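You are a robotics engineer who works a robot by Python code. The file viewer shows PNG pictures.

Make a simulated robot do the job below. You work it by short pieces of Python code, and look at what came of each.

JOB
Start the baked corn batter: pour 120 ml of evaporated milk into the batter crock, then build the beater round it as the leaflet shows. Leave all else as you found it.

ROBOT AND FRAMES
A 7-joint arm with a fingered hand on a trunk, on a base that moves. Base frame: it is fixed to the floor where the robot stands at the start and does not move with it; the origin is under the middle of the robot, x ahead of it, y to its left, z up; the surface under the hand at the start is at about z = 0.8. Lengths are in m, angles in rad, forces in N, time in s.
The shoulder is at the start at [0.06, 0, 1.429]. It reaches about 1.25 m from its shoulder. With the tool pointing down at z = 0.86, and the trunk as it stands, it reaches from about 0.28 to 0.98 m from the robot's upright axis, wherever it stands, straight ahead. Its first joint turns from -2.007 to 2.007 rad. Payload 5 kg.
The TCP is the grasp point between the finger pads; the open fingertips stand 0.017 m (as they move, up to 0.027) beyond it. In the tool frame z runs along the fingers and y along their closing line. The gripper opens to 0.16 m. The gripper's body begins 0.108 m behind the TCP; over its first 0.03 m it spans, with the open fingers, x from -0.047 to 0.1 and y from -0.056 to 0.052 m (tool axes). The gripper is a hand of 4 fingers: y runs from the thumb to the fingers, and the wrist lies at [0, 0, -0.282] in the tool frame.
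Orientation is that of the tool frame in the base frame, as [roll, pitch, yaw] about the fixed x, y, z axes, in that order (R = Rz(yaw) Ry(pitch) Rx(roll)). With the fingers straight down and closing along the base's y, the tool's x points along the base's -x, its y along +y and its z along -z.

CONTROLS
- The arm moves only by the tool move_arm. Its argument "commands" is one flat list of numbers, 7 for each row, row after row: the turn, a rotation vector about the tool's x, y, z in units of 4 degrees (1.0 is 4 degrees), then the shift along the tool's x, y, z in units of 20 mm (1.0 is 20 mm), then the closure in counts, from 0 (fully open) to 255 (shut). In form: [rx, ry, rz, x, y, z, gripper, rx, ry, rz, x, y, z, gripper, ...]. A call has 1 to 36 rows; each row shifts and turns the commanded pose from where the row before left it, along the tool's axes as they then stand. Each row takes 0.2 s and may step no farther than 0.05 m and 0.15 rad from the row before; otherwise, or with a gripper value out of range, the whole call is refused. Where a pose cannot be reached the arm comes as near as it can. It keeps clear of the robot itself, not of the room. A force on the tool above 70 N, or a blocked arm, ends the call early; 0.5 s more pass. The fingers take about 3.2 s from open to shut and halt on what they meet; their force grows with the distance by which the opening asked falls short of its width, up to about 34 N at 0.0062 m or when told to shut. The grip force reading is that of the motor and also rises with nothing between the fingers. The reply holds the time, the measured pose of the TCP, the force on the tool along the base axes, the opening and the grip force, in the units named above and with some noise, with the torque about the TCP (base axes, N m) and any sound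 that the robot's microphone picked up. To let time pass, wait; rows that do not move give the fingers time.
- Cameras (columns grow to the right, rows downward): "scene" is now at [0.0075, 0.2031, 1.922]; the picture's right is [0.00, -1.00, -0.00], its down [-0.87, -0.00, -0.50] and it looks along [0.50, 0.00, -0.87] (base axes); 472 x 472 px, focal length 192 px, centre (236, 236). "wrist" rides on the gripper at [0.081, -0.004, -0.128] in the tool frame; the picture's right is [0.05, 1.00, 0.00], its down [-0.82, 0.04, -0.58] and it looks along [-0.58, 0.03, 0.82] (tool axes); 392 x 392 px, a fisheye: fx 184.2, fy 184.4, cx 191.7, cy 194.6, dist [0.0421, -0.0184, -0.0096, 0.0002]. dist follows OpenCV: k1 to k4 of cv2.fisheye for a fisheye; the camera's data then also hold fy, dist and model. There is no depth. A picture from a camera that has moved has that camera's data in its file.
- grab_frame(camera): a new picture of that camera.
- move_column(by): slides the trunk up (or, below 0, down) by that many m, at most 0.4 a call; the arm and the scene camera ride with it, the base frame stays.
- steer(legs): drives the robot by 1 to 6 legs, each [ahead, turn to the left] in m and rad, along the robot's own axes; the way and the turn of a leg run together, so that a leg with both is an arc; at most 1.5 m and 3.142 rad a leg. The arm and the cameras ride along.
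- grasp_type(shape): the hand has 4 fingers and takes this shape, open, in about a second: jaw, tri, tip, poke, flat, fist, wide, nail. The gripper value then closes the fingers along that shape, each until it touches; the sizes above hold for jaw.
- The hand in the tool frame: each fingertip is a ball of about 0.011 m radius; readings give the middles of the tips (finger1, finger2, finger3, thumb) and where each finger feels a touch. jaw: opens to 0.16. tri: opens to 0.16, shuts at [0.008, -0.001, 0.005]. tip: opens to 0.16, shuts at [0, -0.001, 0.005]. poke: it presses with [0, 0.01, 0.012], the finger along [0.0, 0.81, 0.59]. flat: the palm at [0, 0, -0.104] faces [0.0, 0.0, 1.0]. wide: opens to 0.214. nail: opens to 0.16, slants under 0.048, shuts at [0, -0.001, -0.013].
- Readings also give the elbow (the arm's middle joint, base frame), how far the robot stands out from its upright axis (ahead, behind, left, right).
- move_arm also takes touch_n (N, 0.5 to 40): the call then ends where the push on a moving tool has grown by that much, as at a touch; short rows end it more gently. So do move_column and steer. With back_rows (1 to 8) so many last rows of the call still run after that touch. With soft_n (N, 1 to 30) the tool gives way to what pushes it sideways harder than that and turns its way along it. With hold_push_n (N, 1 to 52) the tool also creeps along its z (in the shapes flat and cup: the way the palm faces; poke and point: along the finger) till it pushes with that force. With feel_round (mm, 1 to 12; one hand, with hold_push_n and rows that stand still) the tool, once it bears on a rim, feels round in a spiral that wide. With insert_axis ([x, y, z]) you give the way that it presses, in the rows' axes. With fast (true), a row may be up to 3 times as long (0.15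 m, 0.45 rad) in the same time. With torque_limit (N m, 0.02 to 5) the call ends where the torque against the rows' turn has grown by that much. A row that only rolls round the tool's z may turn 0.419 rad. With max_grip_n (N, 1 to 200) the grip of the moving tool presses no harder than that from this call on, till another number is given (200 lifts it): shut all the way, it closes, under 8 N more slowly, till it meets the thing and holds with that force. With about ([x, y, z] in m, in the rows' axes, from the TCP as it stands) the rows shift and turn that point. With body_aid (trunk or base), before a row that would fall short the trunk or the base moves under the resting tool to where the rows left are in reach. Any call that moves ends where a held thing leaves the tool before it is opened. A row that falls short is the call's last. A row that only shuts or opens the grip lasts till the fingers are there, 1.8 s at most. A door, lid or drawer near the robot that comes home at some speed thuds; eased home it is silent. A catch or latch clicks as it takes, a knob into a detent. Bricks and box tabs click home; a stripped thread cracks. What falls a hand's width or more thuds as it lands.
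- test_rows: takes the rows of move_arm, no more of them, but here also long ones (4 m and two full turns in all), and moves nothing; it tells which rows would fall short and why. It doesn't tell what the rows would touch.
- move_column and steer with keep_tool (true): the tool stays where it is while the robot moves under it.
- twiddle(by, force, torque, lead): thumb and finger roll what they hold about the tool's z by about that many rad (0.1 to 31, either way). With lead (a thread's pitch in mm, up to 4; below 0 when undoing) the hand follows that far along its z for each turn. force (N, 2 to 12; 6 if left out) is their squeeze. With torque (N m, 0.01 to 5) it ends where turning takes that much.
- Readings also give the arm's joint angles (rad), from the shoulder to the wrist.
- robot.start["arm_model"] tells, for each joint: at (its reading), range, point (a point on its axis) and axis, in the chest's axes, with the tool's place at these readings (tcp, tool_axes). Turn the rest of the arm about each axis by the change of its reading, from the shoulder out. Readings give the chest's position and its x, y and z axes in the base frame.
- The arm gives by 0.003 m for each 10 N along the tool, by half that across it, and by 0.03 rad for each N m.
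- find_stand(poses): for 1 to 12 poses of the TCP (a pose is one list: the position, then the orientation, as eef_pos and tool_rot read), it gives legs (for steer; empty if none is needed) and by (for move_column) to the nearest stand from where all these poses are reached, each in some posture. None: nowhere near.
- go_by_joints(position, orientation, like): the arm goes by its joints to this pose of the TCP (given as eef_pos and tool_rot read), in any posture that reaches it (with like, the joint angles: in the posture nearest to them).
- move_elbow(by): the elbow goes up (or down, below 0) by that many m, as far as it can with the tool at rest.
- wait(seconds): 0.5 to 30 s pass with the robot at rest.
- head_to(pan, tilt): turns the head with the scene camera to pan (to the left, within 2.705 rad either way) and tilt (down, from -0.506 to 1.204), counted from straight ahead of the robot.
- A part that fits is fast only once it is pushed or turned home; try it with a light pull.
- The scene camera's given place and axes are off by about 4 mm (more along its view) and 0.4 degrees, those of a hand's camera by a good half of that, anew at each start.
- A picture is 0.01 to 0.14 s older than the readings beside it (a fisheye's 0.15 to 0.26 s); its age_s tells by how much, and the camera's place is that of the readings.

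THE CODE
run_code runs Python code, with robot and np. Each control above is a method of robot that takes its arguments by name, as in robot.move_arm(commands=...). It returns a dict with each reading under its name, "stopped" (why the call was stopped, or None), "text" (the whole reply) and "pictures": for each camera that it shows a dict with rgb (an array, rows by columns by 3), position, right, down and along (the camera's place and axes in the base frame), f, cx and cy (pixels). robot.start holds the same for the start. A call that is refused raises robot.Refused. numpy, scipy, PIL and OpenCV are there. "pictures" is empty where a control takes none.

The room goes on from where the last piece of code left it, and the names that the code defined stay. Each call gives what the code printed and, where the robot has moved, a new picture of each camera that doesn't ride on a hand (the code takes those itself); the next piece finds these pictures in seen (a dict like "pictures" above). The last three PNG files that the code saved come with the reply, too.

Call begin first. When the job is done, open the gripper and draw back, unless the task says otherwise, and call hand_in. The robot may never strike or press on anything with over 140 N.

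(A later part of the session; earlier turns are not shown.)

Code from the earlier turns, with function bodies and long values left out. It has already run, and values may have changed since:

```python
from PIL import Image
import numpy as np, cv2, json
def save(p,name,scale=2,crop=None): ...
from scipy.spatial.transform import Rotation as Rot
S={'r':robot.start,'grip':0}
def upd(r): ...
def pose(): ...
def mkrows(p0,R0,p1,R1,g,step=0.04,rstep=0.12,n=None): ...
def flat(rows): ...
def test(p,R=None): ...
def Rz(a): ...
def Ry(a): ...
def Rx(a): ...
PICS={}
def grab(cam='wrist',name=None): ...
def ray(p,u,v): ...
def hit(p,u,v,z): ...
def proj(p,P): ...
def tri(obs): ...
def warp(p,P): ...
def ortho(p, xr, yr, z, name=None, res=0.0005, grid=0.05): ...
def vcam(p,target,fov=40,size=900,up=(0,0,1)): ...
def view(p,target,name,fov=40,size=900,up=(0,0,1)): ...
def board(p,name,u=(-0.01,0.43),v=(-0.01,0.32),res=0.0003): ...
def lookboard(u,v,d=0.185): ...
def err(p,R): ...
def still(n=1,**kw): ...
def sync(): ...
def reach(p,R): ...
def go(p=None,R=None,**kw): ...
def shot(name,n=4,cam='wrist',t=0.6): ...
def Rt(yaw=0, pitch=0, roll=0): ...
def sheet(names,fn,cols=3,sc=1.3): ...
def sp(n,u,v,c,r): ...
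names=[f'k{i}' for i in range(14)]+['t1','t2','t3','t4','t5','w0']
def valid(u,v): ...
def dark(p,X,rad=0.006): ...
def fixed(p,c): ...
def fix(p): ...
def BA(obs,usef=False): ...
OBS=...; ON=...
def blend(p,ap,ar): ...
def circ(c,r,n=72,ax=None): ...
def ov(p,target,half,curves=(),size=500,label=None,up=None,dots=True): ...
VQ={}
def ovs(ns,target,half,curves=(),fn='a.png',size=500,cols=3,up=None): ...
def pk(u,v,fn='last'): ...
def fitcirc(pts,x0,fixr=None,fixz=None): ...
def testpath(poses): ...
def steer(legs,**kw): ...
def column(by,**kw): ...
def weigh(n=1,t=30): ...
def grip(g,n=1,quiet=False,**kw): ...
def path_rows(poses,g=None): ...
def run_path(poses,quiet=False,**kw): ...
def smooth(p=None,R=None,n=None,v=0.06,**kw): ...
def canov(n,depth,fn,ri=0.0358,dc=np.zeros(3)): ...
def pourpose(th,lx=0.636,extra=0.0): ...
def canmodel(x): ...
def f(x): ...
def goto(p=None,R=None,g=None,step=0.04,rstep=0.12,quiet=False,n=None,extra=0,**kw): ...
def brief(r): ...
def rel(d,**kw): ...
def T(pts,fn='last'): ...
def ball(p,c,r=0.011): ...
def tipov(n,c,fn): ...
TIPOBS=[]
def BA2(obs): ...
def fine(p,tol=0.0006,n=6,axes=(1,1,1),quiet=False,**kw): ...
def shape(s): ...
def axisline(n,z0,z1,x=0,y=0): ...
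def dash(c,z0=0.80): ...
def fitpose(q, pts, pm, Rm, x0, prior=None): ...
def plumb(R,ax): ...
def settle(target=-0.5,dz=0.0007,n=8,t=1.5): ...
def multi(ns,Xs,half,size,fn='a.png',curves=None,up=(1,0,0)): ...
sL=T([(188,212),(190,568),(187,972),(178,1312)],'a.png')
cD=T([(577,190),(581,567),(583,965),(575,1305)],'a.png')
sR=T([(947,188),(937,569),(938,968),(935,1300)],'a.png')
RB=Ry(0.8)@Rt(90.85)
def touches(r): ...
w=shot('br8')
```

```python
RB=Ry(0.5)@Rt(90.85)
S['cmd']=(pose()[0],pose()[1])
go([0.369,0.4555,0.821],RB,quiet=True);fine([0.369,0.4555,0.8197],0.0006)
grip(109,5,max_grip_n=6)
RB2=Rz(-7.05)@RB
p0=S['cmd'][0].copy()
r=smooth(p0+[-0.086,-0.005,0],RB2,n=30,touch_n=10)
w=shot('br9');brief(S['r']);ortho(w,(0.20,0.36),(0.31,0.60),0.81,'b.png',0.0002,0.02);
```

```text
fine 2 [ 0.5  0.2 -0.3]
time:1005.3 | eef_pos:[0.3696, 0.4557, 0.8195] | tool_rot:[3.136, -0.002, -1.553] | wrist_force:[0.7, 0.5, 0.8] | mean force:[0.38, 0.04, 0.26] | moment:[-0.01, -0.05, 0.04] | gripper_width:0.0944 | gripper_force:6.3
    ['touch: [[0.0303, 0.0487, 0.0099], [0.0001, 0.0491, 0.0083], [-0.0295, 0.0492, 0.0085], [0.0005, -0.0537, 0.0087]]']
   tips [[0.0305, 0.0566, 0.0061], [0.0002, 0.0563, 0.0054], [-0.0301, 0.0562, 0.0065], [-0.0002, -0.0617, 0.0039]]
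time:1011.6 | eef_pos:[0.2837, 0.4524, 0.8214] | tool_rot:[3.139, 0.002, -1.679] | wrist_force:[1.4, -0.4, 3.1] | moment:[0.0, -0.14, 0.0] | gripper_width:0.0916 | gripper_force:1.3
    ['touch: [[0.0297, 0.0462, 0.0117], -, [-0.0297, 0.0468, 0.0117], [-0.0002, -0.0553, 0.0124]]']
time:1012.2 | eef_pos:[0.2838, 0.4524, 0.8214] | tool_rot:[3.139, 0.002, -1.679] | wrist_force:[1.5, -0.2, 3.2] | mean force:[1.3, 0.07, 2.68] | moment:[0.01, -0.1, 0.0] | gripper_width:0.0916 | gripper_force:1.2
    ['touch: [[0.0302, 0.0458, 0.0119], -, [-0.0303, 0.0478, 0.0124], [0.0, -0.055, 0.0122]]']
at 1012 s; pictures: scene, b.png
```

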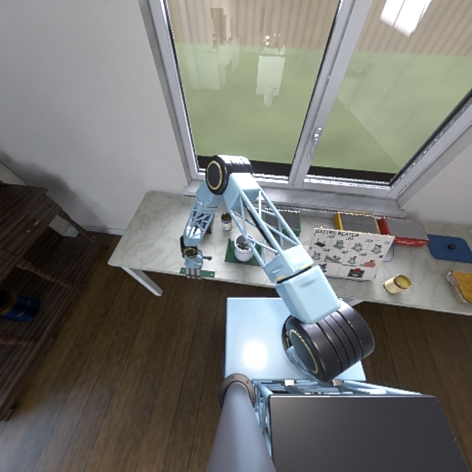

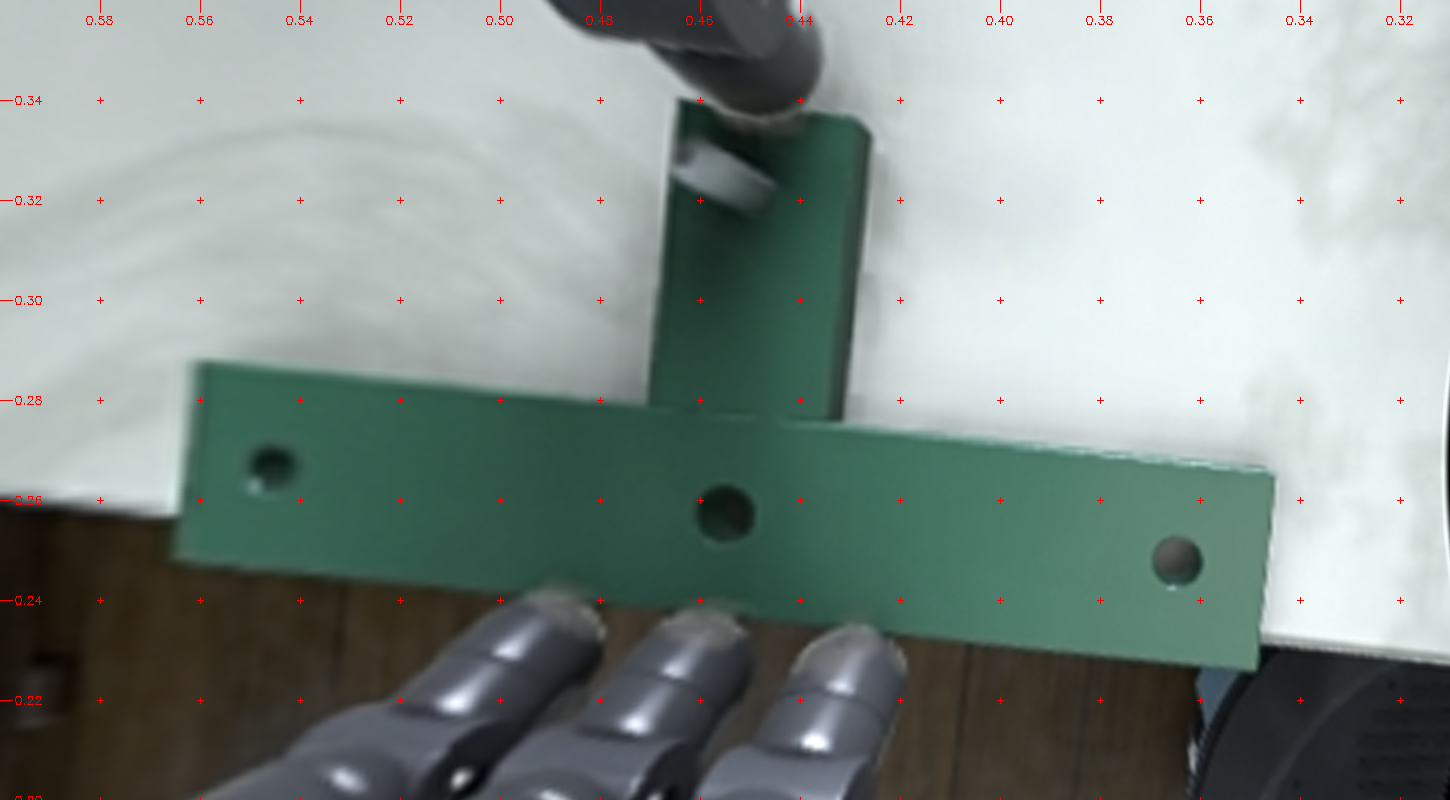

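```python
r=smooth(S['cmd'][0]+[-0.006,0.0006,-0.0008],n=8,touch_n=10)
grip(78,3,quiet=True)
w=shot('br10');brief(S['r']);ortho(w,(0.20,0.36),(0.31,0.60),0.81,'b.png',0.0002,0.02);
```

```text
time:1014.0 | eef_pos:[0.2811, 0.4503, 0.8209] | tool_rot:[-3.135, 0.001, -1.676] | wrist_force:[2.5, -0.3, 4.2] | moment:[-0.05, -0.3, 0.02] | gripper_width:0.0916 | gripper_force:0.9
    ['touch: [-, -, -, [-0.0003, -0.056, 0.0118]]']
time:1017.4 | eef_pos:[0.2808, 0.4505, 0.821] | tool_rot:[-3.133, -0.002, -1.677] | wrist_force:[-0.9, -0.2, -0.8] | mean force:[0.17, 0.27, 0.07] | moment:[-0.02, 0.0, 0.01] | gripper_width:0.1105 | gripper_force:0.1
at 1017 s; pictures: scene, b.png
```

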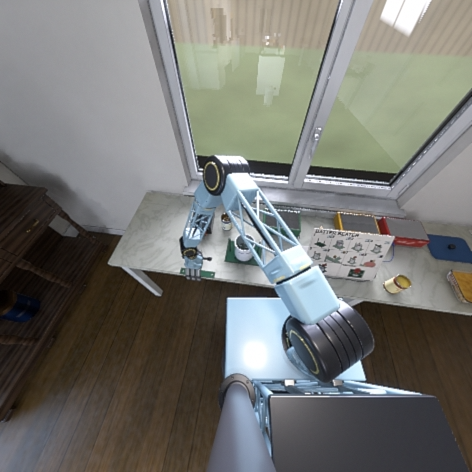

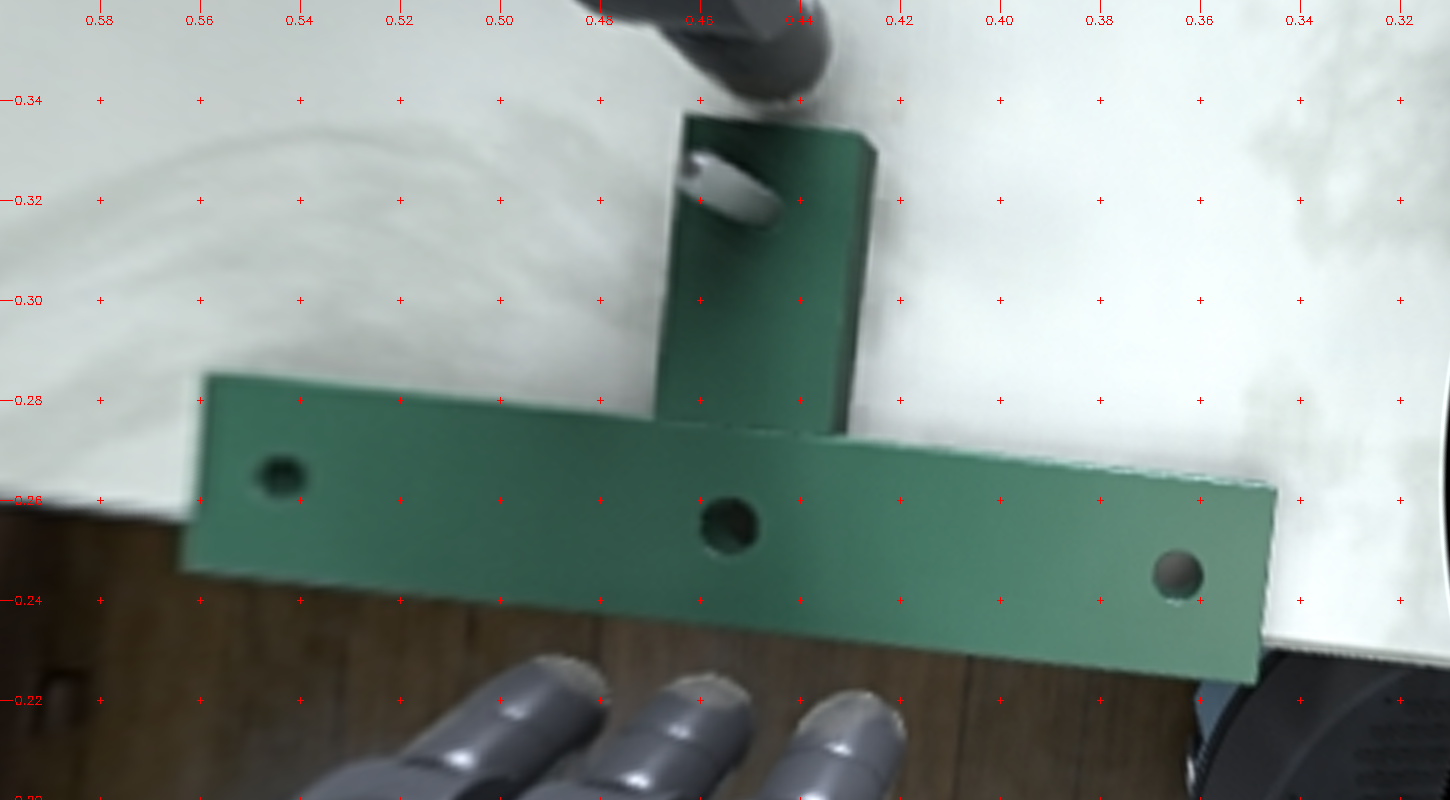

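```python
RB3=Rz(-6.25)@Ry(-4.5)@Rt(90)
mid=np.array([0.2858,0.4510,0.8075]);pt=mid-0.005*RB3[:,2]
sync();rel([0.003,0,0.004],quiet=True)
go(pt+[0,0,0.008],RB3,quiet=True,step=0.002,rstep=0.02,touch_n=4)
fine(pt+[0,0,0.006],0.0008)
r=rel([0,0,-0.010],step=0.001,touch_n=3)
weigh(1,1);print(S['r']['fingertips'])
r=grip(116,8,max_grip_n=20)
w=shot('br11');save(w,'a.png',2.5);brief(S['r'])
```

```text
fine 5 [ 1.1 -0.7  1.1]
time:1027.6 | eef_pos:[0.2856, 0.4501, 0.8115] | tool_rot:[-3.081, 0.001, -1.678] | wrist_force:[-0.9, -0.9, 0.6] | moment:[-0.03, -0.08, 0.01] | gripper_width:0.1105 | gripper_force:0.1
    ['touch: [-, -, -, [0.0003, -0.073, 0.0172]]', "stopped in row 9: the force on the tool changed by as much as was asked; the commanded pose now lies on the row's line, as far along as the tool got"]
mean force [[0.01, -0.06, 0.77]]
[[0.0304, 0.0652, 0.0064], [0.0003, 0.0658, 0.0071], [-0.0298, 0.0659, 0.0071], [0.0005, -0.0679, 0.0041]]
time:1031.0 | eef_pos:[0.2858, 0.4502, 0.8124] | tool_rot:[-3.076, -0.001, -1.679] | wrist_force:[-1.1, 0.1, 1.3] | mean force:[-0.22, -0.29, 1.92] | moment:[-0.01, -0.19, -0.05] | gripper_width:0.0944 | gripper_force:19.8
    ['touch: [[0.0307, 0.049, 0.0069], [-0.0001, 0.0491, 0.0066], [-0.0303, 0.0485, 0.0073], [-0.0002, -0.0529, 0.006]]']
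   tips [[0.0301, 0.0572, 0.0061], [0.0, 0.0564, 0.0076], [-0.0305, 0.0582, 0.0067], [-0.0001, -0.062, 0.0043]]
time:1031.6 | eef_pos:[0.2858, 0.4502, 0.8124] | tool_rot:[-3.076, -0.001, -1.679] | wrist_force:[-0.8, -0.5, 1.3] | mean force:[-0.89, 0.07, 2.03] | moment:[-0.02, -0.17, -0.03] | gripper_width:0.0944 | gripper_force:20.4
    ['touch: [[0.0304, 0.0488, 0.0084], [-0.0001, 0.0493, 0.0076], [-0.0298, 0.0495, 0.0069], [0.0004, -0.0525, 0.0058]]']
at 1032 s; pictures: scene, a.png
```

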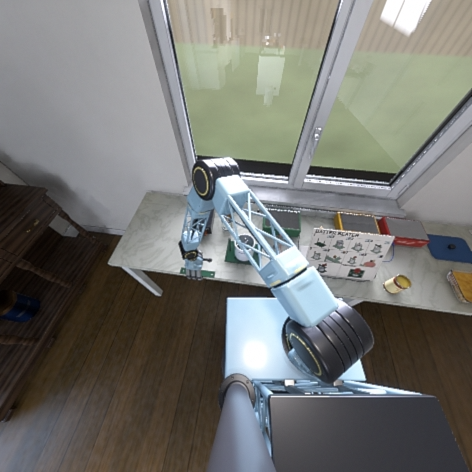

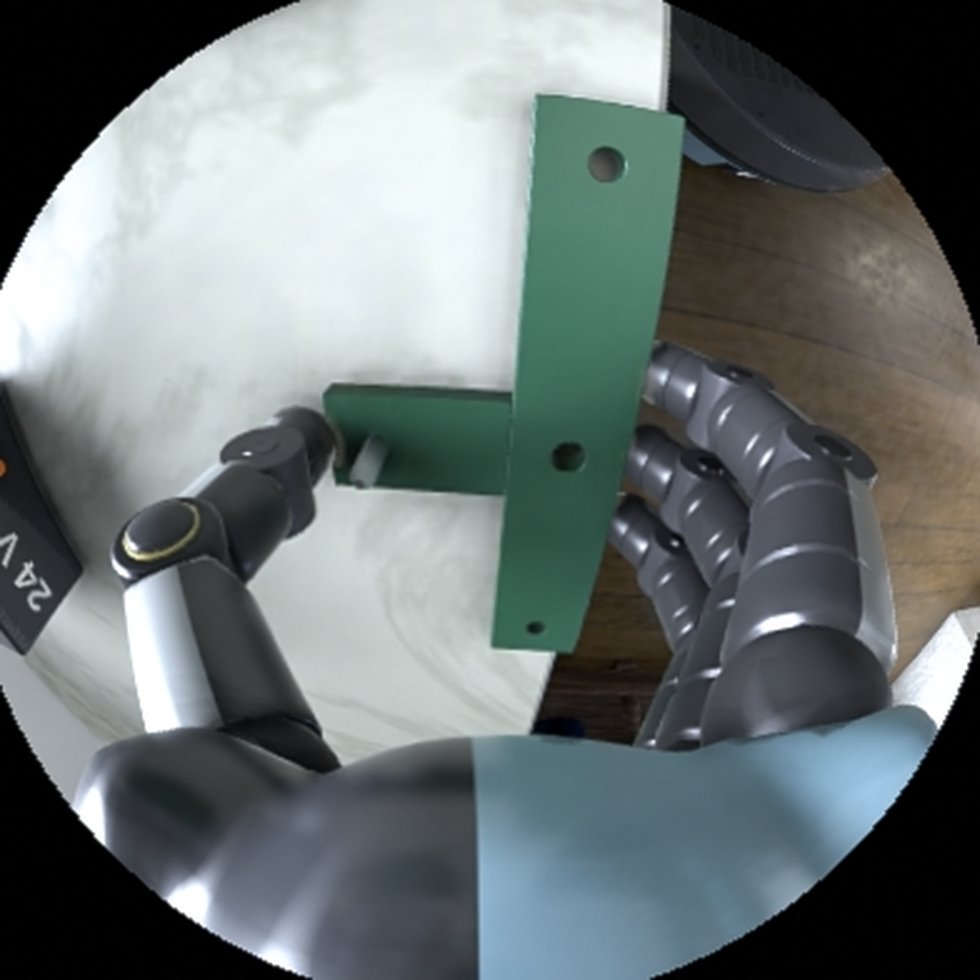

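```python
for i in range(5):
    r=rel([0,0,0.002],quiet=True);r=upd(robot.wait(seconds=0.8))
    print(r['eef_pos'],r['mean force'],r['gripper_width'],r['gripper_force'],touches(r))
    if r['gripper_force']<6:break
w=shot('br12');save(w,'a.png',2.5)
```

```text
[0.2868, 0.4501, 0.813] [-0.35, 0.08, -3.13] 0.0944 19.8 ['touch: [[0.0301, 0.0489, 0.0075], [0.0002, 0.0487, 0.007], [-0.0302, 0.0491, 0.007], [-0.0004, -0.0522, 0.0075]]']
[0.2871, 0.4491, 0.8161] [-0.25, -0.02, -3.39] 0.0944 19.7 ['touch: [[0.0296, 0.049, 0.0066], [-0.0002, 0.049, 0.0071], [-0.0292, 0.0495, 0.0074], [0.0006, -0.0527, 0.0072]]']
[0.2866, 0.4513, 0.8196] [0.13, -0.01, -2.87] 0.0944 20.1 ['touch: [[0.0299, 0.0492, 0.0062], [0.0003, 0.0485, 0.0068], [-0.03, 0.0489, 0.0072], [-0.0006, -0.0527, 0.0066]]']
[0.285, 0.4503, 0.8201] [0.09, 0.09, -2.84] 0.0944 19.9 ['touch: [[0.0291, 0.0493, 0.008], [0.0001, 0.0493, 0.0067], [-0.0304, 0.0492, 0.0067], [-0.0004, -0.0528, 0.0079]]']
[0.2858, 0.4497, 0.8215] [-0.16, 0.46, -3.0] 0.0944 20.3 ['touch: [[0.0306, 0.049, 0.0074], [0.0003, 0.049, 0.0072], [-0.03, 0.0486, 0.0076], [0.0004, -0.0527, 0.0075]]']
at 1039 s; pictures: scene, a.png
```

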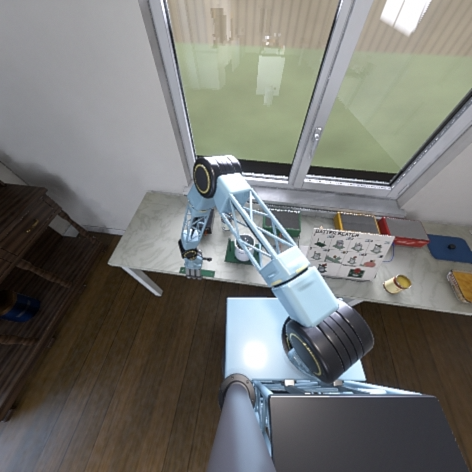

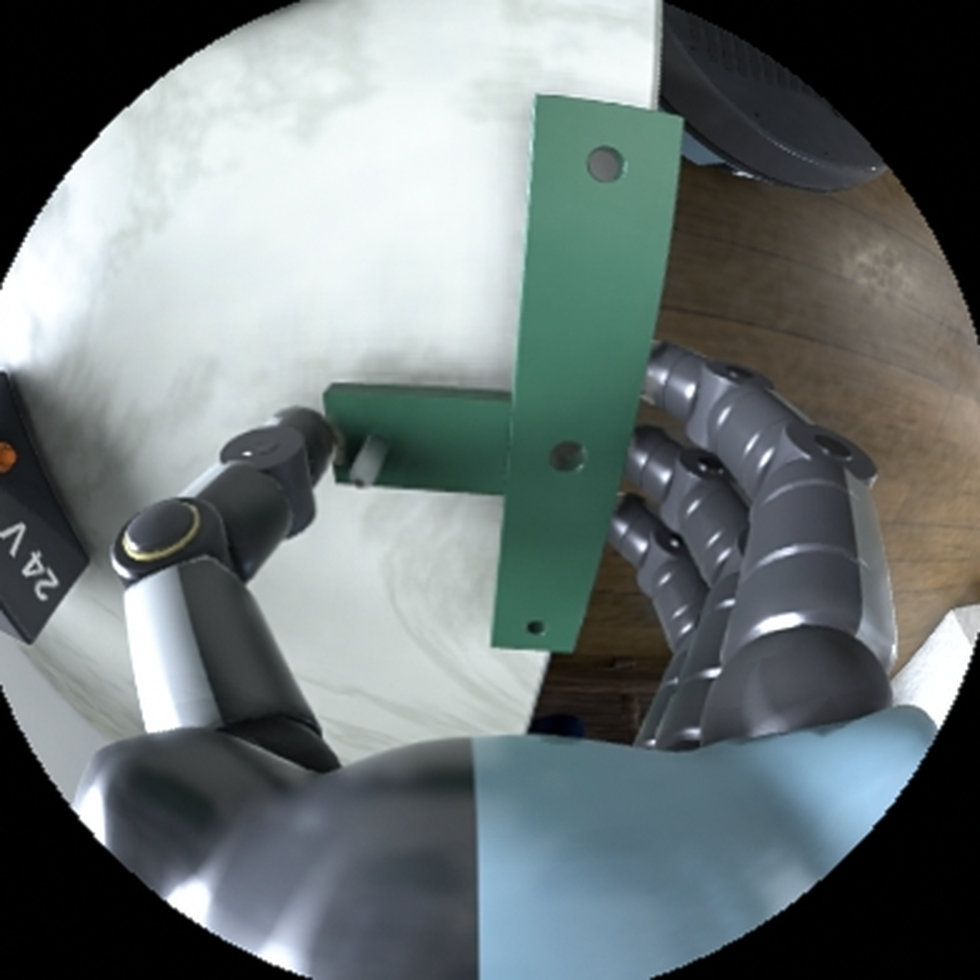

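```python
smooth(S['cmd'][0]+[0.07,0,0.005],n=10)
w=shot('br13');print(np.abs(PICS['br13']['rgb'].astype(int)-PICS['br12']['rgb']).mean())
h0=[hit(PICS['br11'],u/2.5,v/2.5,0.810) for u,v in[(536,627),(568,457),(607,164)]]
print(h0,np.linalg.norm(h0[0]-h0[2]))
def hov(n,Xs,fn,half=0.012,size=450,cv=None):
    multi([n] if isinstance(n,str) else n,Xs,half,size,fn,curves=cv)
pm,Rm=PICS['br11']['tcp'];HT=[Rm.T@(h-pm) for h in h0];NT=Rm.T@np.array([0,0,1.])
def holes(n):
    pm,Rm=PICS[n]['tcp'];return [pm+Rm@h for h in HT],Rm@NT
qs=[]
for n in('br11','br13'):
    hs,nn=holes(n)
    for h,r_ in zip(hs,(0.005,0.006,0.005)): qs.append(ov(PICS[n],h,0.012,[circ(h,r_,36,nn),circ(h-nn*0.01,r_,36,nn)],450,n,up=(1,0,0)))
def showq(qs,cols,fn):
    size=qs[0]['im'].shape[0];VQ['last']=VQ[fn]=(qs,size,cols)
    Image.fromarray(np.vstack([np.hstack([q['im'] for q in qs[i:i+cols]]) for i in range(0,len(qs),cols)])).save(fn)
showq(qs,3,'a.png')
```

```text
time:1041.1 | eef_pos:[0.3564, 0.4503, 0.8269] | tool_rot:[-3.081, -0.004, -1.679] | wrist_force:[0.0, -0.9, -2.5] | moment:[0.0, -0.06, 0.03] | gripper_width:0.0943 | gripper_force:20.5
    ['touch: [[0.03, 0.0484, 0.007], [0.0006, 0.0497, 0.0067], [-0.0301, 0.0493, 0.0075], [0.0, -0.0527, 0.0065]]']
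21.03937812369846
[array([0.26519726, 0.54302741, 0.81      ]), array([0.25610179, 0.45437782, 0.81      ]), array([0.24675486, 0.36493758, 0.81      ])] 0.17904220012519517
at 1042 s; pictures: scene, a.png
```

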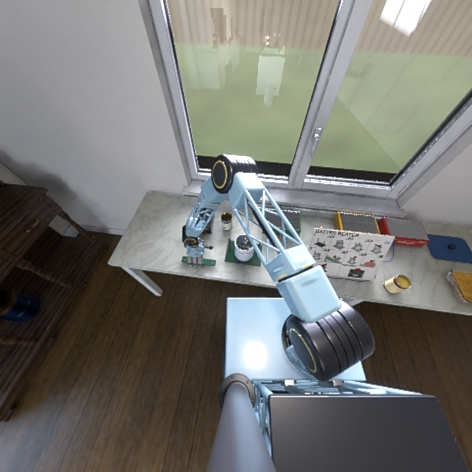

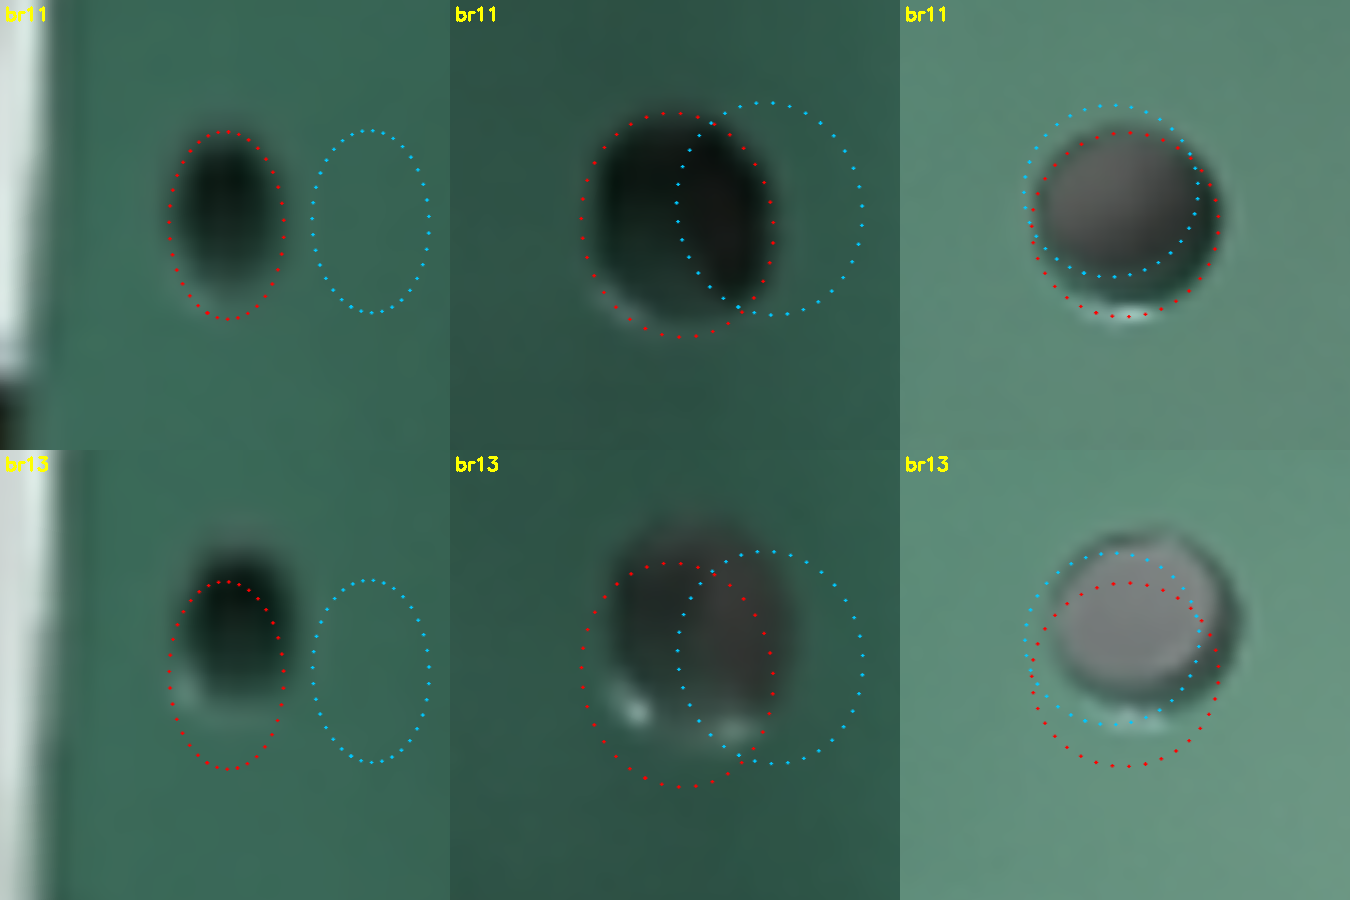

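```python
for n in('br11','br12','br13'):print(PICS[n]['tips'])
w=shot('br14',t=3);brief(S['r']);print(w['tips'])
ims=[cv2.resize(PICS[n]['rgb'][120:280,90:300],None,fx=3.5,fy=3.5,interpolation=cv2.INTER_CUBIC) for n in('br11','br12','br13','br14')]
Image.fromarray(np.vstack([np.hstack(ims[:2]),np.hstack(ims[2:])])).save('a.png')
```

```text
[[0.0301, 0.0572, 0.0061], [0.0, 0.0564, 0.0076], [-0.0305, 0.0582, 0.0067], [-0.0001, -0.062, 0.0043]]
[[0.0301, 0.0572, 0.0061], [0.0, 0.0564, 0.0076], [-0.0298, 0.0567, 0.0078], [-0.0001, -0.062, 0.0043]]
[[0.0301, 0.0572, 0.0061], [0.0, 0.0564, 0.0076], [-0.0298, 0.0567, 0.0078], [-0.0001, -0.062, 0.0043]]
time:1044.7 | eef_pos:[0.3562, 0.4503, 0.8269] | tool_rot:[-3.081, -0.002, -1.679] | wrist_force:[0.3, 0.0, -2.3] | mean force:[0.02, -0.01, -2.93] | moment:[0.02, -0.08, -0.02] | gripper_width:0.0943 | gripper_force:19.8
    ['touch: [[0.0299, 0.0486, 0.0064], [-0.0004, 0.0493, 0.0068], [-0.0303, 0.0495, 0.0075], [-0.0002, -0.0532, 0.0062]]']
[[0.0301, 0.0572, 0.0061], [0.0, 0.0564, 0.0076], [-0.0298, 0.0567, 0.0078], [-0.0001, -0.062, 0.0043]]
at 1045 s; pictures: scene, a.png
```

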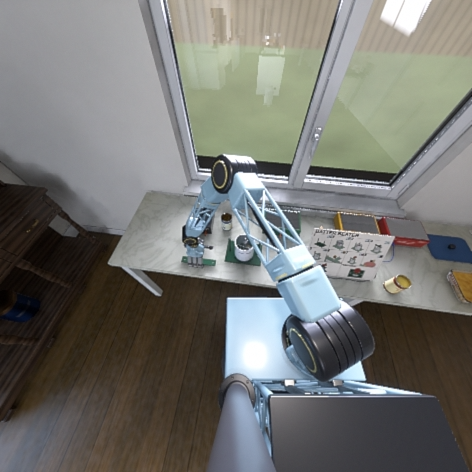

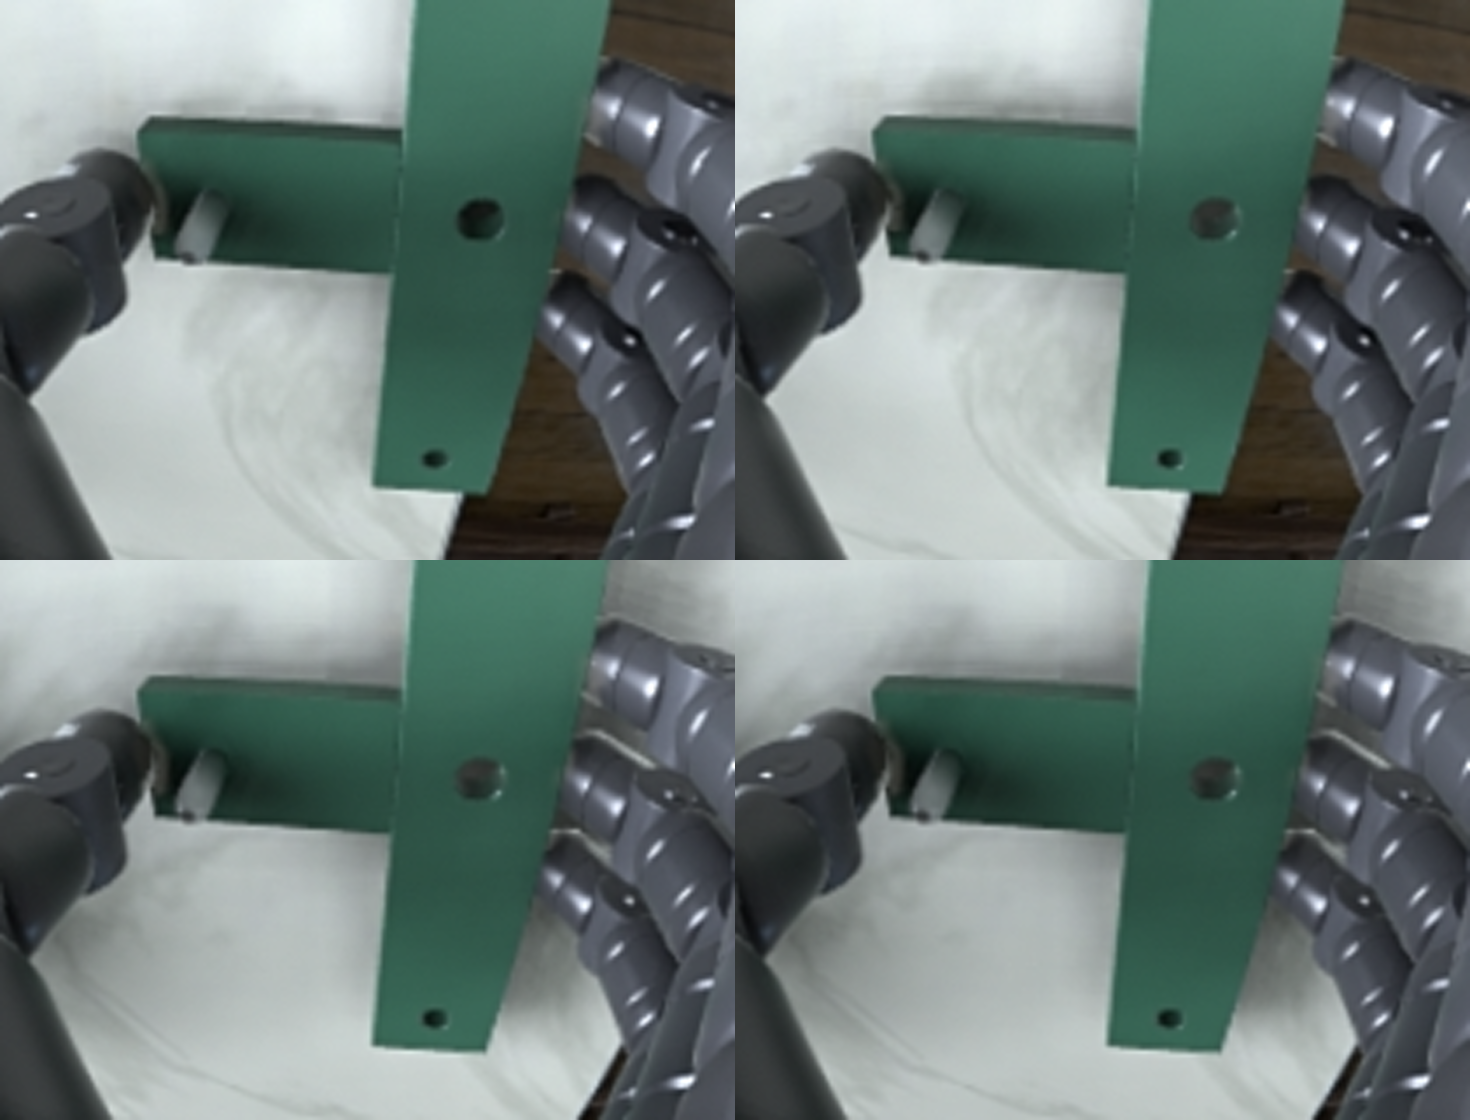

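```python
for n in['k0','k3','k8','cr4','da4','da7','m0','m2','br1','br6','br11','br12','br13','br14']:
    p=PICS[n];pm,Rm=p['tcp'];r=p['raw']
    print(n,((Rm.T@(r['position']-pm))*1000).round(1),(Rm.T@r['along']).round(4),(Rm.T@r['right']).round(4))
for i in range(4):
    p=grab();print(p['position'],p['along'])
    r=upd(robot.wait(seconds=0.5));print('   ',r['eef_pos'],r['tool_rot'])
```

```text
k0 [  81.1   -4.5 -127.9] [-0.5769  0.0324  0.8162] [ 0.0525  0.9986 -0.0025]
k3 [  81.6   -3.3 -128.1] [-0.5769  0.0322  0.8162] [ 0.0534  0.9986 -0.0017]
k8 [  82.6   -5.6 -127.2] [-0.5778  0.0285  0.8158] [0.0509 0.9987 0.0013]
cr4 [  82.2   -3.6 -126.7] [-0.5742  0.0304  0.8181] [ 0.0514  0.9986 -0.001 ]
da4 [  82.    -4.7 -128.3] [-0.5757  0.0316  0.8171] [ 0.052   0.9987 -0.0019]
da7 [  82.5   -5.7 -127.4] [-0.5786  0.0315  0.815 ] [ 0.051   0.9987 -0.0023]
m0 [  82.1   -5.6 -128.3] [-0.577   0.0287  0.8163] [5.010e-02 9.988e-01 3.000e-04]
m2 [  80.    -4.5 -128.2] [-0.5779  0.0311  0.8156] [ 0.0511  0.9987 -0.0019]
br1 [  80.7   -5.3 -127.9] [-0.5797  0.0283  0.8143] [4.930e-02 9.988e-01 5.000e-04]
br6 [  81.6   -4.3 -129.1] [-0.5763  0.0275  0.8169] [0.0498 0.9988 0.0015]
br11 [  80.7   -3.4 -127.9] [-0.5771  0.0305  0.8161] [ 0.0501  0.9987 -0.0018]
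br12 [  80.    -3.1 -128.9] [-0.5775  0.0301  0.8158] [5.270e-02 9.986e-01 4.000e-04]
br13 [  81.4   -5.2 -127.9] [-0.5772  0.0289  0.8161] [5.100e-02 9.987e-01 7.000e-04]
br14 [  81.3   -5.2 -127.9] [-0.5772  0.0289  0.8161] [5.090e-02 9.987e-01 6.000e-04]
[0.3449 0.37   0.955 ] [ 0.0826  0.57   -0.8175]
    [0.3562, 0.4503, 0.8269] [-3.081, -0.002, -1.679]
[0.3449 0.3699 0.955 ] [ 0.0826  0.57   -0.8175]
    [0.3562, 0.4503, 0.8269] [-3.081, -0.002, -1.679]
[0.3449 0.3699 0.955 ] [ 0.0826  0.57   -0.8175]
    [0.3562, 0.4503, 0.8269] [-3.081, -0.002, -1.679]
[0.3449 0.37   0.955 ] [ 0.0826  0.57   -0.8175]
    [0.3562, 0.4503, 0.8269] [-3.081, -0.002, -1.679]
at 1047 s; pictures: scene
```

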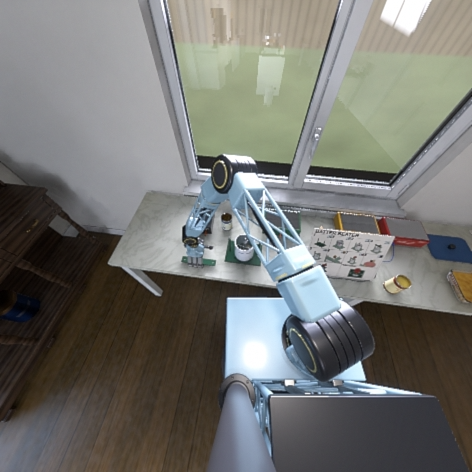

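```python
ns=[n for n in PICS if 'tcp' in PICS[n] and PICS[n].get('model')=='fisheye']
def camM(r):
    M=np.stack([r['right'],r['down'],r['along']],1);U,_,Vt=np.linalg.svd(M);return U@Vt
Et=np.array([PICS[n]['tcp'][1].T@(PICS[n]['raw']['position']-PICS[n]['tcp'][0]) for n in ns])
ER=Rot.from_matrix([PICS[n]['tcp'][1].T@camM(PICS[n]['raw']) for n in ns])
ET=Et.mean(0);EM=ER.mean().as_matrix();print(len(ns),ET,Et.std(0),(ER*ER.mean().inv()).as_rotvec().std(0))
def tcp_from_cam(p):
    R=camM(p['raw'])@EM.T;return p['raw']['position']-R@ET,R
def rawfrom(pm,Rm):
    M=Rm@EM;return {'position':pm+Rm@ET,'right':M[:,0],'down':M[:,1],'along':M[:,2]}
def mix(a,b,kp,kr):
    return a[0]+kp*(b[0]-a[0]),Rot.from_rotvec(kr*Rot.from_matrix(b[1]@a[1].T).as_rotvec()).as_matrix()@a[1]
kn=[n for n in names if 'tcp' in PICS[n]]
for kp in(0,0.5,1):
    for kr in(0,0.5,1):
        B={}
        for n in kn:
            q=dict(PICS[n]);q['raw']=rawfrom(*mix(tcp_from_cam(q),q['tcp'],kp,kr));B[n]=q
        ob=[(o[0],B[n],o[2],o[3]) for o,n in zip(OBS,ON) if n in B]
        c,g,rs,sd=BA(ob);print(kp,kr,np.std(rs).round(3),c.round(4))
```

```text
81 [ 0.08130095 -0.00409108 -0.12828191] [0.00091595 0.00086573 0.00081914] [0.00147206 0.0013708  0.00138555]
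0 0 0.388 [ 0.0007 -0.0009  0.0051 -0.0002  0.003   0.003  -0.    ]
0 0.5 0.373 [-0.0006 -0.001   0.0044  0.      0.0026  0.0029 -0.    ]
0 1 0.381 [-0.0015 -0.0009  0.0038  0.0002  0.0022  0.0028 -0.    ]
0.5 0 0.309 [-0.0001 -0.0009  0.0051 -0.0001  0.0028  0.0029 -0.    ]
0.5 0.5 0.291 [-0.0014 -0.0009  0.0044  0.0001  0.0023  0.0027 -0.    ]
0.5 1 0.302 [-0.0023 -0.0007  0.0039  0.0002  0.0019  0.0026 -0.    ]
1 0 0.298 [-0.0012 -0.0011  0.0052 -0.      0.0024  0.0026 -0.    ]
1 0.5 0.281 [-0.0023 -0.001   0.0046  0.0001  0.002   0.0025 -0.    ]
1 1 0.293 [-0.0031 -0.0007  0.004   0.0002  0.0017  0.0024 -0.    ]
at 1047 s; pictures: none, as the robot has not moved
```

```python
TIPT=[(p['tcp'][1].T@(X-p['tcp'][0]),uv) for p,X,uv in TIPOBS]
def fuse(p):
    if 'raw0' not in p:
        p['raw0']=p['raw'];p['tcp0']=p['tcp']
        p['tcp']=mix(tcp_from_cam(p),p['tcp0'],0.72,0.55);p['raw']=rawfrom(*p['tcp'])
for n in ns:fuse(PICS[n])
PT={'model':'fisheye','cx':191.7,'cy':194.6,'dist':PICS['k0']['dist'],'raw':rawfrom(np.zeros(3),np.eye(3))}
TIPOBS=[(PT,X,uv) for X,uv in TIPT]
CAL,G,res,sd=BA2(OBS);print(CAL.round(4),sd.round(4),np.std(res),{k:v.round(4) for k,v in G.items()})
print([ (proj(fixed(PT,CAL),X)-uv).round(1) for X,uv in TIPT])
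def fix(p):
    if 'tcp' in p: fuse(p)
    p.update(fixed(p,CAL))
for n in PICS:
    if PICS[n].get('model')=='fisheye':fix(PICS[n])
h0=[hit(PICS['br11'],u/2.5,v/2.5,0.810) for u,v in[(536,627),(568,457),(607,164)]]
print(h0,np.linalg.norm(h0[0]-h0[2]))
pm,Rm=PICS['br11']['tcp'];HT=[Rm.T@(h-pm) for h in h0];NT=Rm.T@np.array([0,0,1.])
# re-triangulate studs with the fused poses
def retri(lst):
    return tri([(PICS[n],*uv) for n,uv in lst])
multi([f'm{i}' for i in range(4)]+['cr9','cr8'],[sL,cD,sR],0.014,280)
```

```text
[-0.0001  0.0017  0.005  -0.0012  0.002   0.004  -0.    ] [0.0012 0.001  0.0008 0.0004 0.0004 0.0005 0.    ] 0.28234971314219975 {'n1': array([ 0.4101, -0.1224,  0.8125]), 'n2': array([ 0.448 , -0.0368,  0.8116]), 'b1': array([0.3656, 0.3655, 0.8087]), 'b2': array([0.3691, 0.4558, 0.8081]), 'b3': array([0.3722, 0.5455, 0.8087]), 'g': array([ 0.5495, -0.352 ,  0.8102])}
[array([-0.7,  0. ]), array([-0.3,  0.4]), array([-0.8, -0.7]), array([-0.5,  1.3]), array([-0.,  0.]), array([-0.8, -0.8]), array([-0.2, -0.6]), array([-0.9,  0.7])]
[array([0.26645099, 0.54073266, 0.81      ]), array([0.25756594, 0.45250525, 0.81      ]), array([0.24845758, 0.36373696, 0.81      ])] 0.17790795279821509
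at 1047 s; pictures: a.png
```

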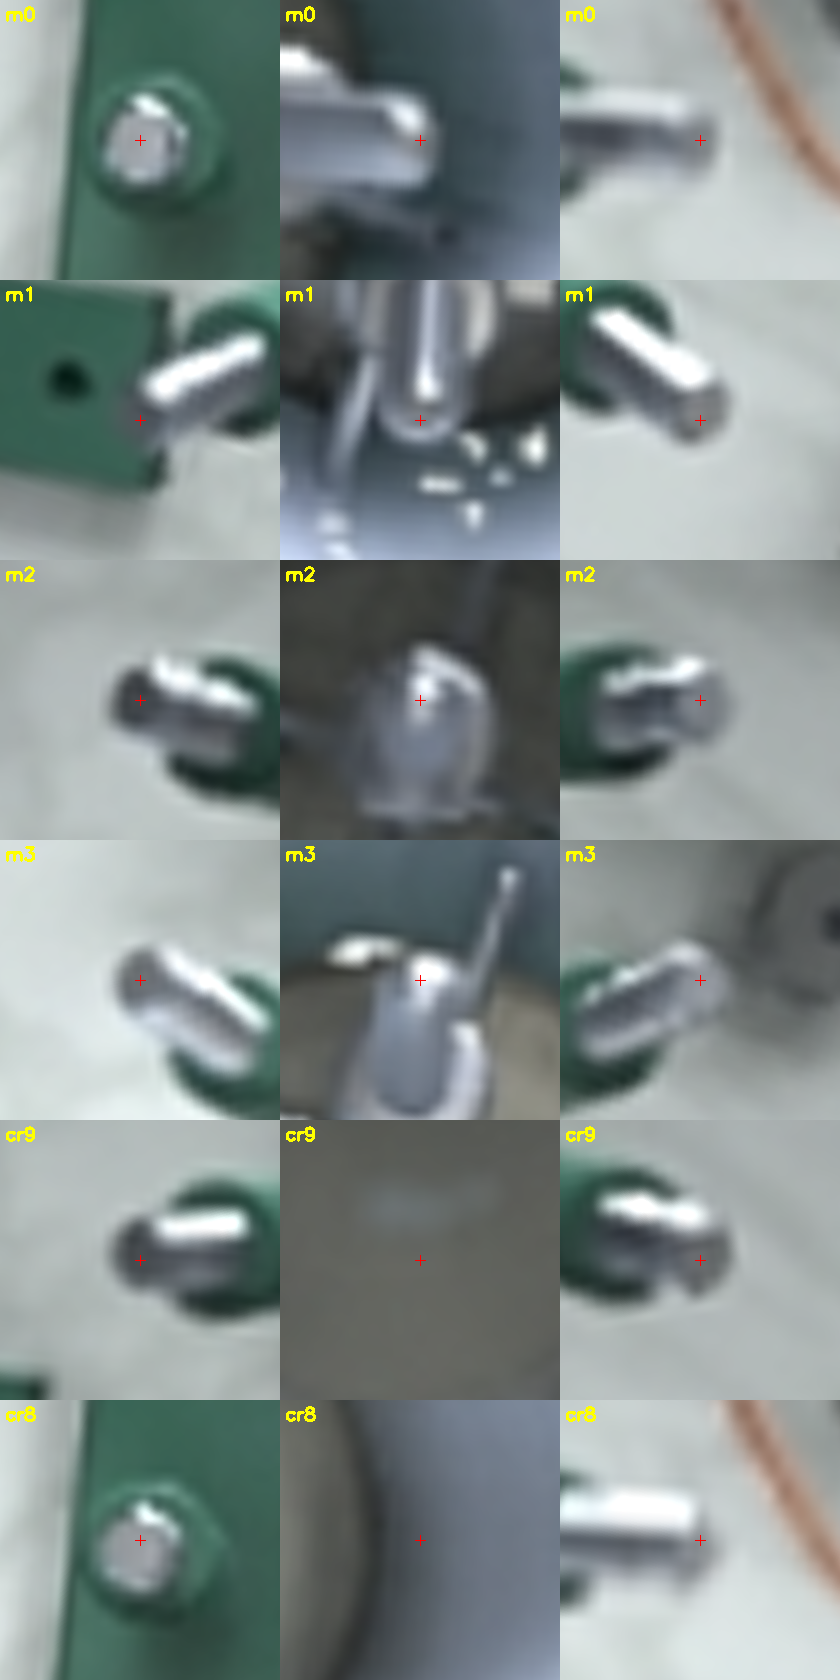

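```python
sL=T([(138,152),(142,412),(141,698),(145,977),(142,1254),(137,1553)],'a.png');sR=T([(693,143),(699,412),(703,705),(697,978),(702,1257),(695,1542)],'a.png');cD=T([(417,140),(424,415),(426,700),(421,980)],'a.png')
print(np.linalg.norm(sL-sR),(sL+sR)/2-cD)
def frame(xv,zv):
    z=zv/np.linalg.norm(zv);x=xv-z*(xv@z);x/=np.linalg.norm(x);return np.stack([x,np.cross(z,x),z],1)
RBt=frame(sL-sR,np.array([0,0,1.]))@frame(HT[0]-HT[2],NT).T
def bpose(zunder): return np.r_[(sL+sR)[:2]/2,zunder+0.010]-RBt@((HT[0]+HT[2])/2)
print(bpose(0.99),Rot.from_matrix(RBt).as_euler('xyz'))
smooth([0.38,0.45,1.04],RBt,quiet=True,v=0.05)
smooth(bpose(1.03),quiet=True,v=0.05)
smooth(bpose(0.992),quiet=True)
def fusedpose():
    upd(robot.wait(seconds=0.5));p=grab();p['raw']={k:p[k] for k in('position','right','down','along')}
    return mix(tcp_from_cam(p),pose(),0.72,0.55)
def bridgeview(n,fn='a.png'):
    w=shot(n);hs,nn=holes(n);pm,Rm=w['tcp']
    print('holes-studs mm',[((h-s)*1000-[0,0,10]).round(1) for h,s in zip(hs,(sL,cD,sR))],'tilt',(nn[:2]*1000).round(1),S['r']['mean force'])
    qs=[ov(w,h,0.022,[circ(h,r_,36,nn),circ(h-nn*0.01,r_,36,nn),circ(s,0.004,36),circ([s[0],s[1],0.955],0.007,36)],500,n,up=(1,0,0)) for h,s,r_ in zip(hs,(sL,cD,sR),(0.005,0.006,0.005))]
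    showq(qs,3,fn);return w
w=bridgeview('br15');save(w,'b.png',2.5)
```

```text
[0.4109 0.2595 0.9783] [11.   6.1  4.2  7.4  6.5 12.1]
[0.3909 0.0817 0.9787] [3.9 2.3 4.6 6.7 2.2 2.5]
[0.4015 0.1686 0.9821] [2.3 0.6 2.8 2.8]
0.17884802810038486 [-0.00059741  0.00197881 -0.00355071]
[0.42903516 0.16845643 1.00228162] [-3.07692215e+00 -7.71067116e-04 -1.69068429e+00]
holes-studs mm [array([ 0.6, -0.8, 12.2]), array([0.6, 1.9, 8.3]), array([ 1.5,  0.1, 11.5])] tilt [14.7 -3.4] [0.38, -0.22, -2.93]
at 1059 s; pictures: scene, a.png, b.png
```

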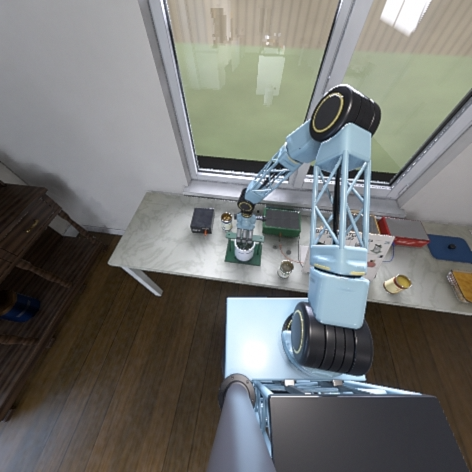

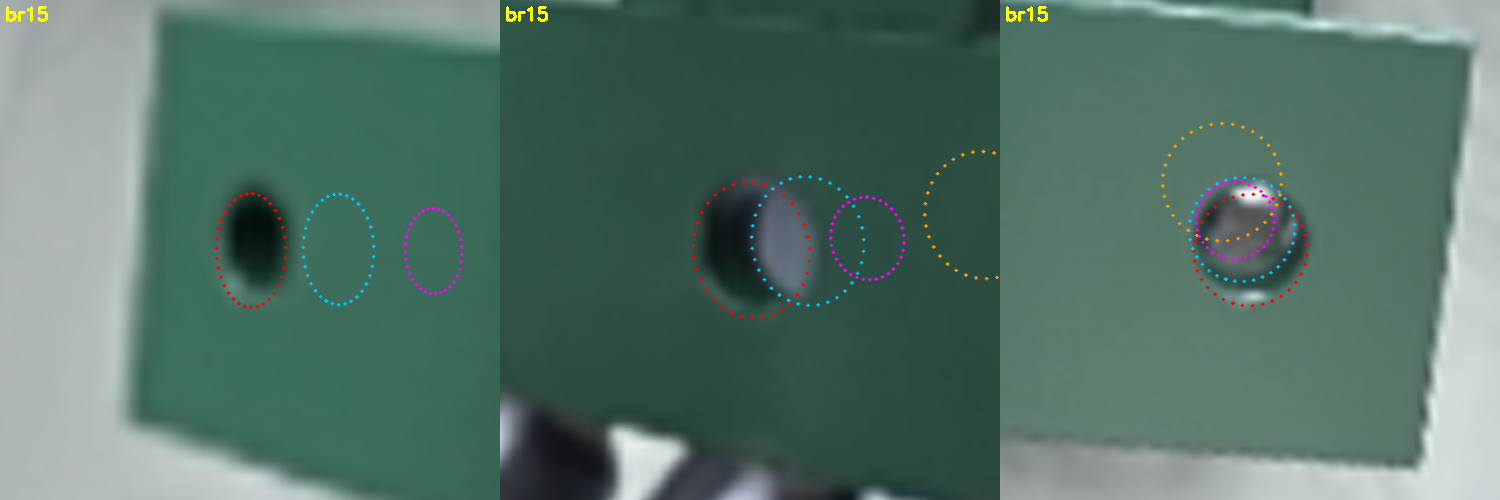

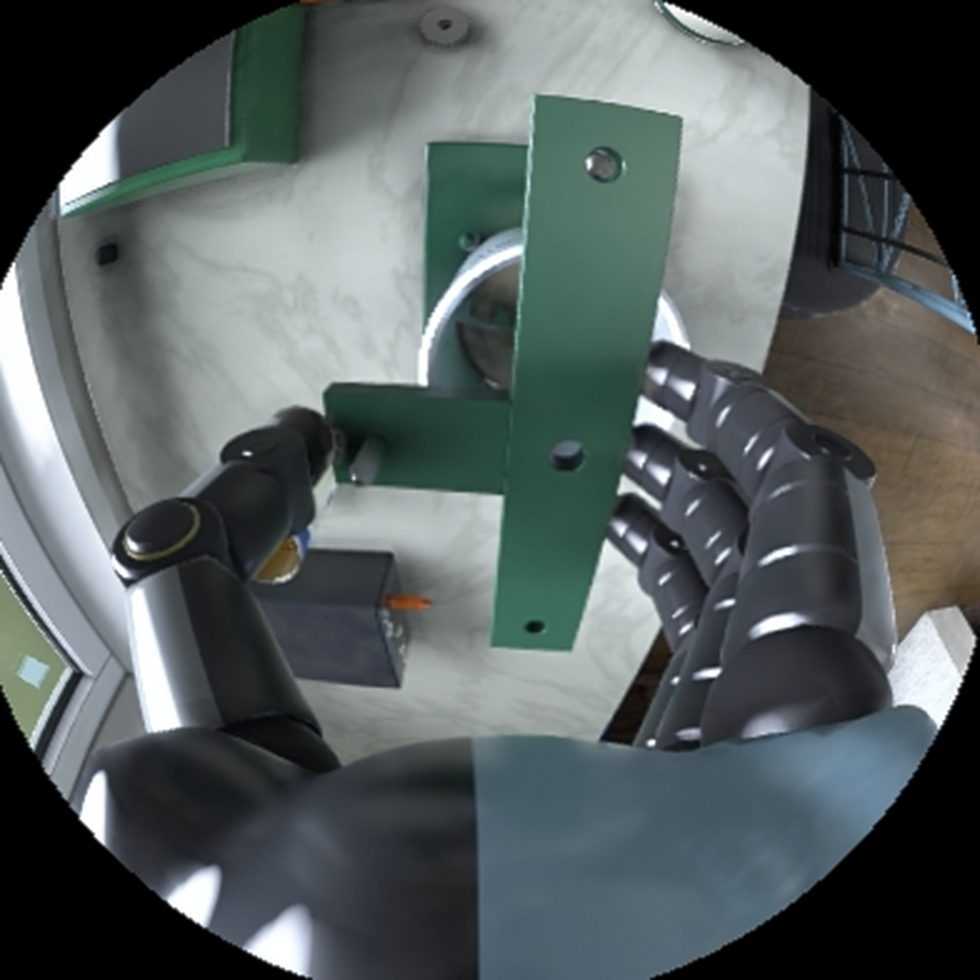

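```python
pm,Rm=PICS['br15']['tcp'];qs=VQ['a.png'][0];hs,nn=holes('br15')
def onplane(q,u,v,P,nn):
    d=ray(q,u,v);return q['position']+d*((P-q['position'])@nn)/(d@nn)
hn=[onplane(q,u,v,h,nn) for q,(u,v),h in zip(qs,[(253,241),(253,243),(250,240)],hs)]
print([((a-b)*1000).round(1) for a,b in zip(hn,hs)]);HT=[Rm.T@(h-pm) for h in hn]
RBt=frame(sL-sR,np.array([0,0,1.]))@frame(HT[0]-HT[2],NT).T
def servo(P,R,ptT,tol=0.0005,rtol=0.004,n=6,quiet=False,gain=0.85,**kw):
    # bring tool point ptT to P and the tool to R, by fused readings
    for i in range(n+1):
        pm,Rm=fusedpose();e=pm+Rm@ptT-P;er=Rot.from_matrix(Rm@R.T).as_rotvec()
        if not quiet:print('  servo',(e*1000).round(1),(er*1000).round(1))
        if (np.abs(e).max()<tol and np.abs(er).max()<rtol) or i==n:break
        er=np.where(np.abs(er)>rtol*0.6,er,0)
        pc,Rc=S['cmd'];Rn=Rot.from_rotvec(-er*gain).as_matrix()@Rc
        r=goto(pc+Rc@ptT-e*gain-Rn@ptT,Rn,quiet=True,**kw)
        if r['stopped']:break
    return e,er
HM=(HT[0]+HT[2])/2;SM=np.r_[(sL+sR)[:2]/2,0]
servo(SM+[0,0,0.996],RBt,HM)
w=bridgeview('br16')
```

```text
[array([ 0.8, -0.4, -0. ]), array([ 0.6, -0.3, -0. ]), array([ 0.9, -0. , -0. ])]
  servo [ 2.  -0.6  4.3] [ 3.4 14.7  4.7]
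  servo [ 1.  -0.7  1. ] [ 2.9  2.4 -3.9]
  servo [-2.  -0.3 -0.5] [ 2.8  2.3 -4.4]
  servo [-0.3  1.4 -1.1] [2.6 2.6 6.1]
  servo [ 0.9  0.6 -0.4] [-8.6  1.1  4.9]
  servo [0.4 0.6 0.9] [ 1.5  0.6 -4.7]
  servo [-0.3 -1.1  0.1] [ 1.1  0.3 -4.5]
holes-studs mm [array([-0.1, -1.8,  7.9]), array([-1.1,  1.1,  4.1]), array([-0.7, -0.3,  7.4])] tilt [ 0.3 -1.1] [-0.37, -0.11, -3.29]
at 1067 s; pictures: scene, a.png
```

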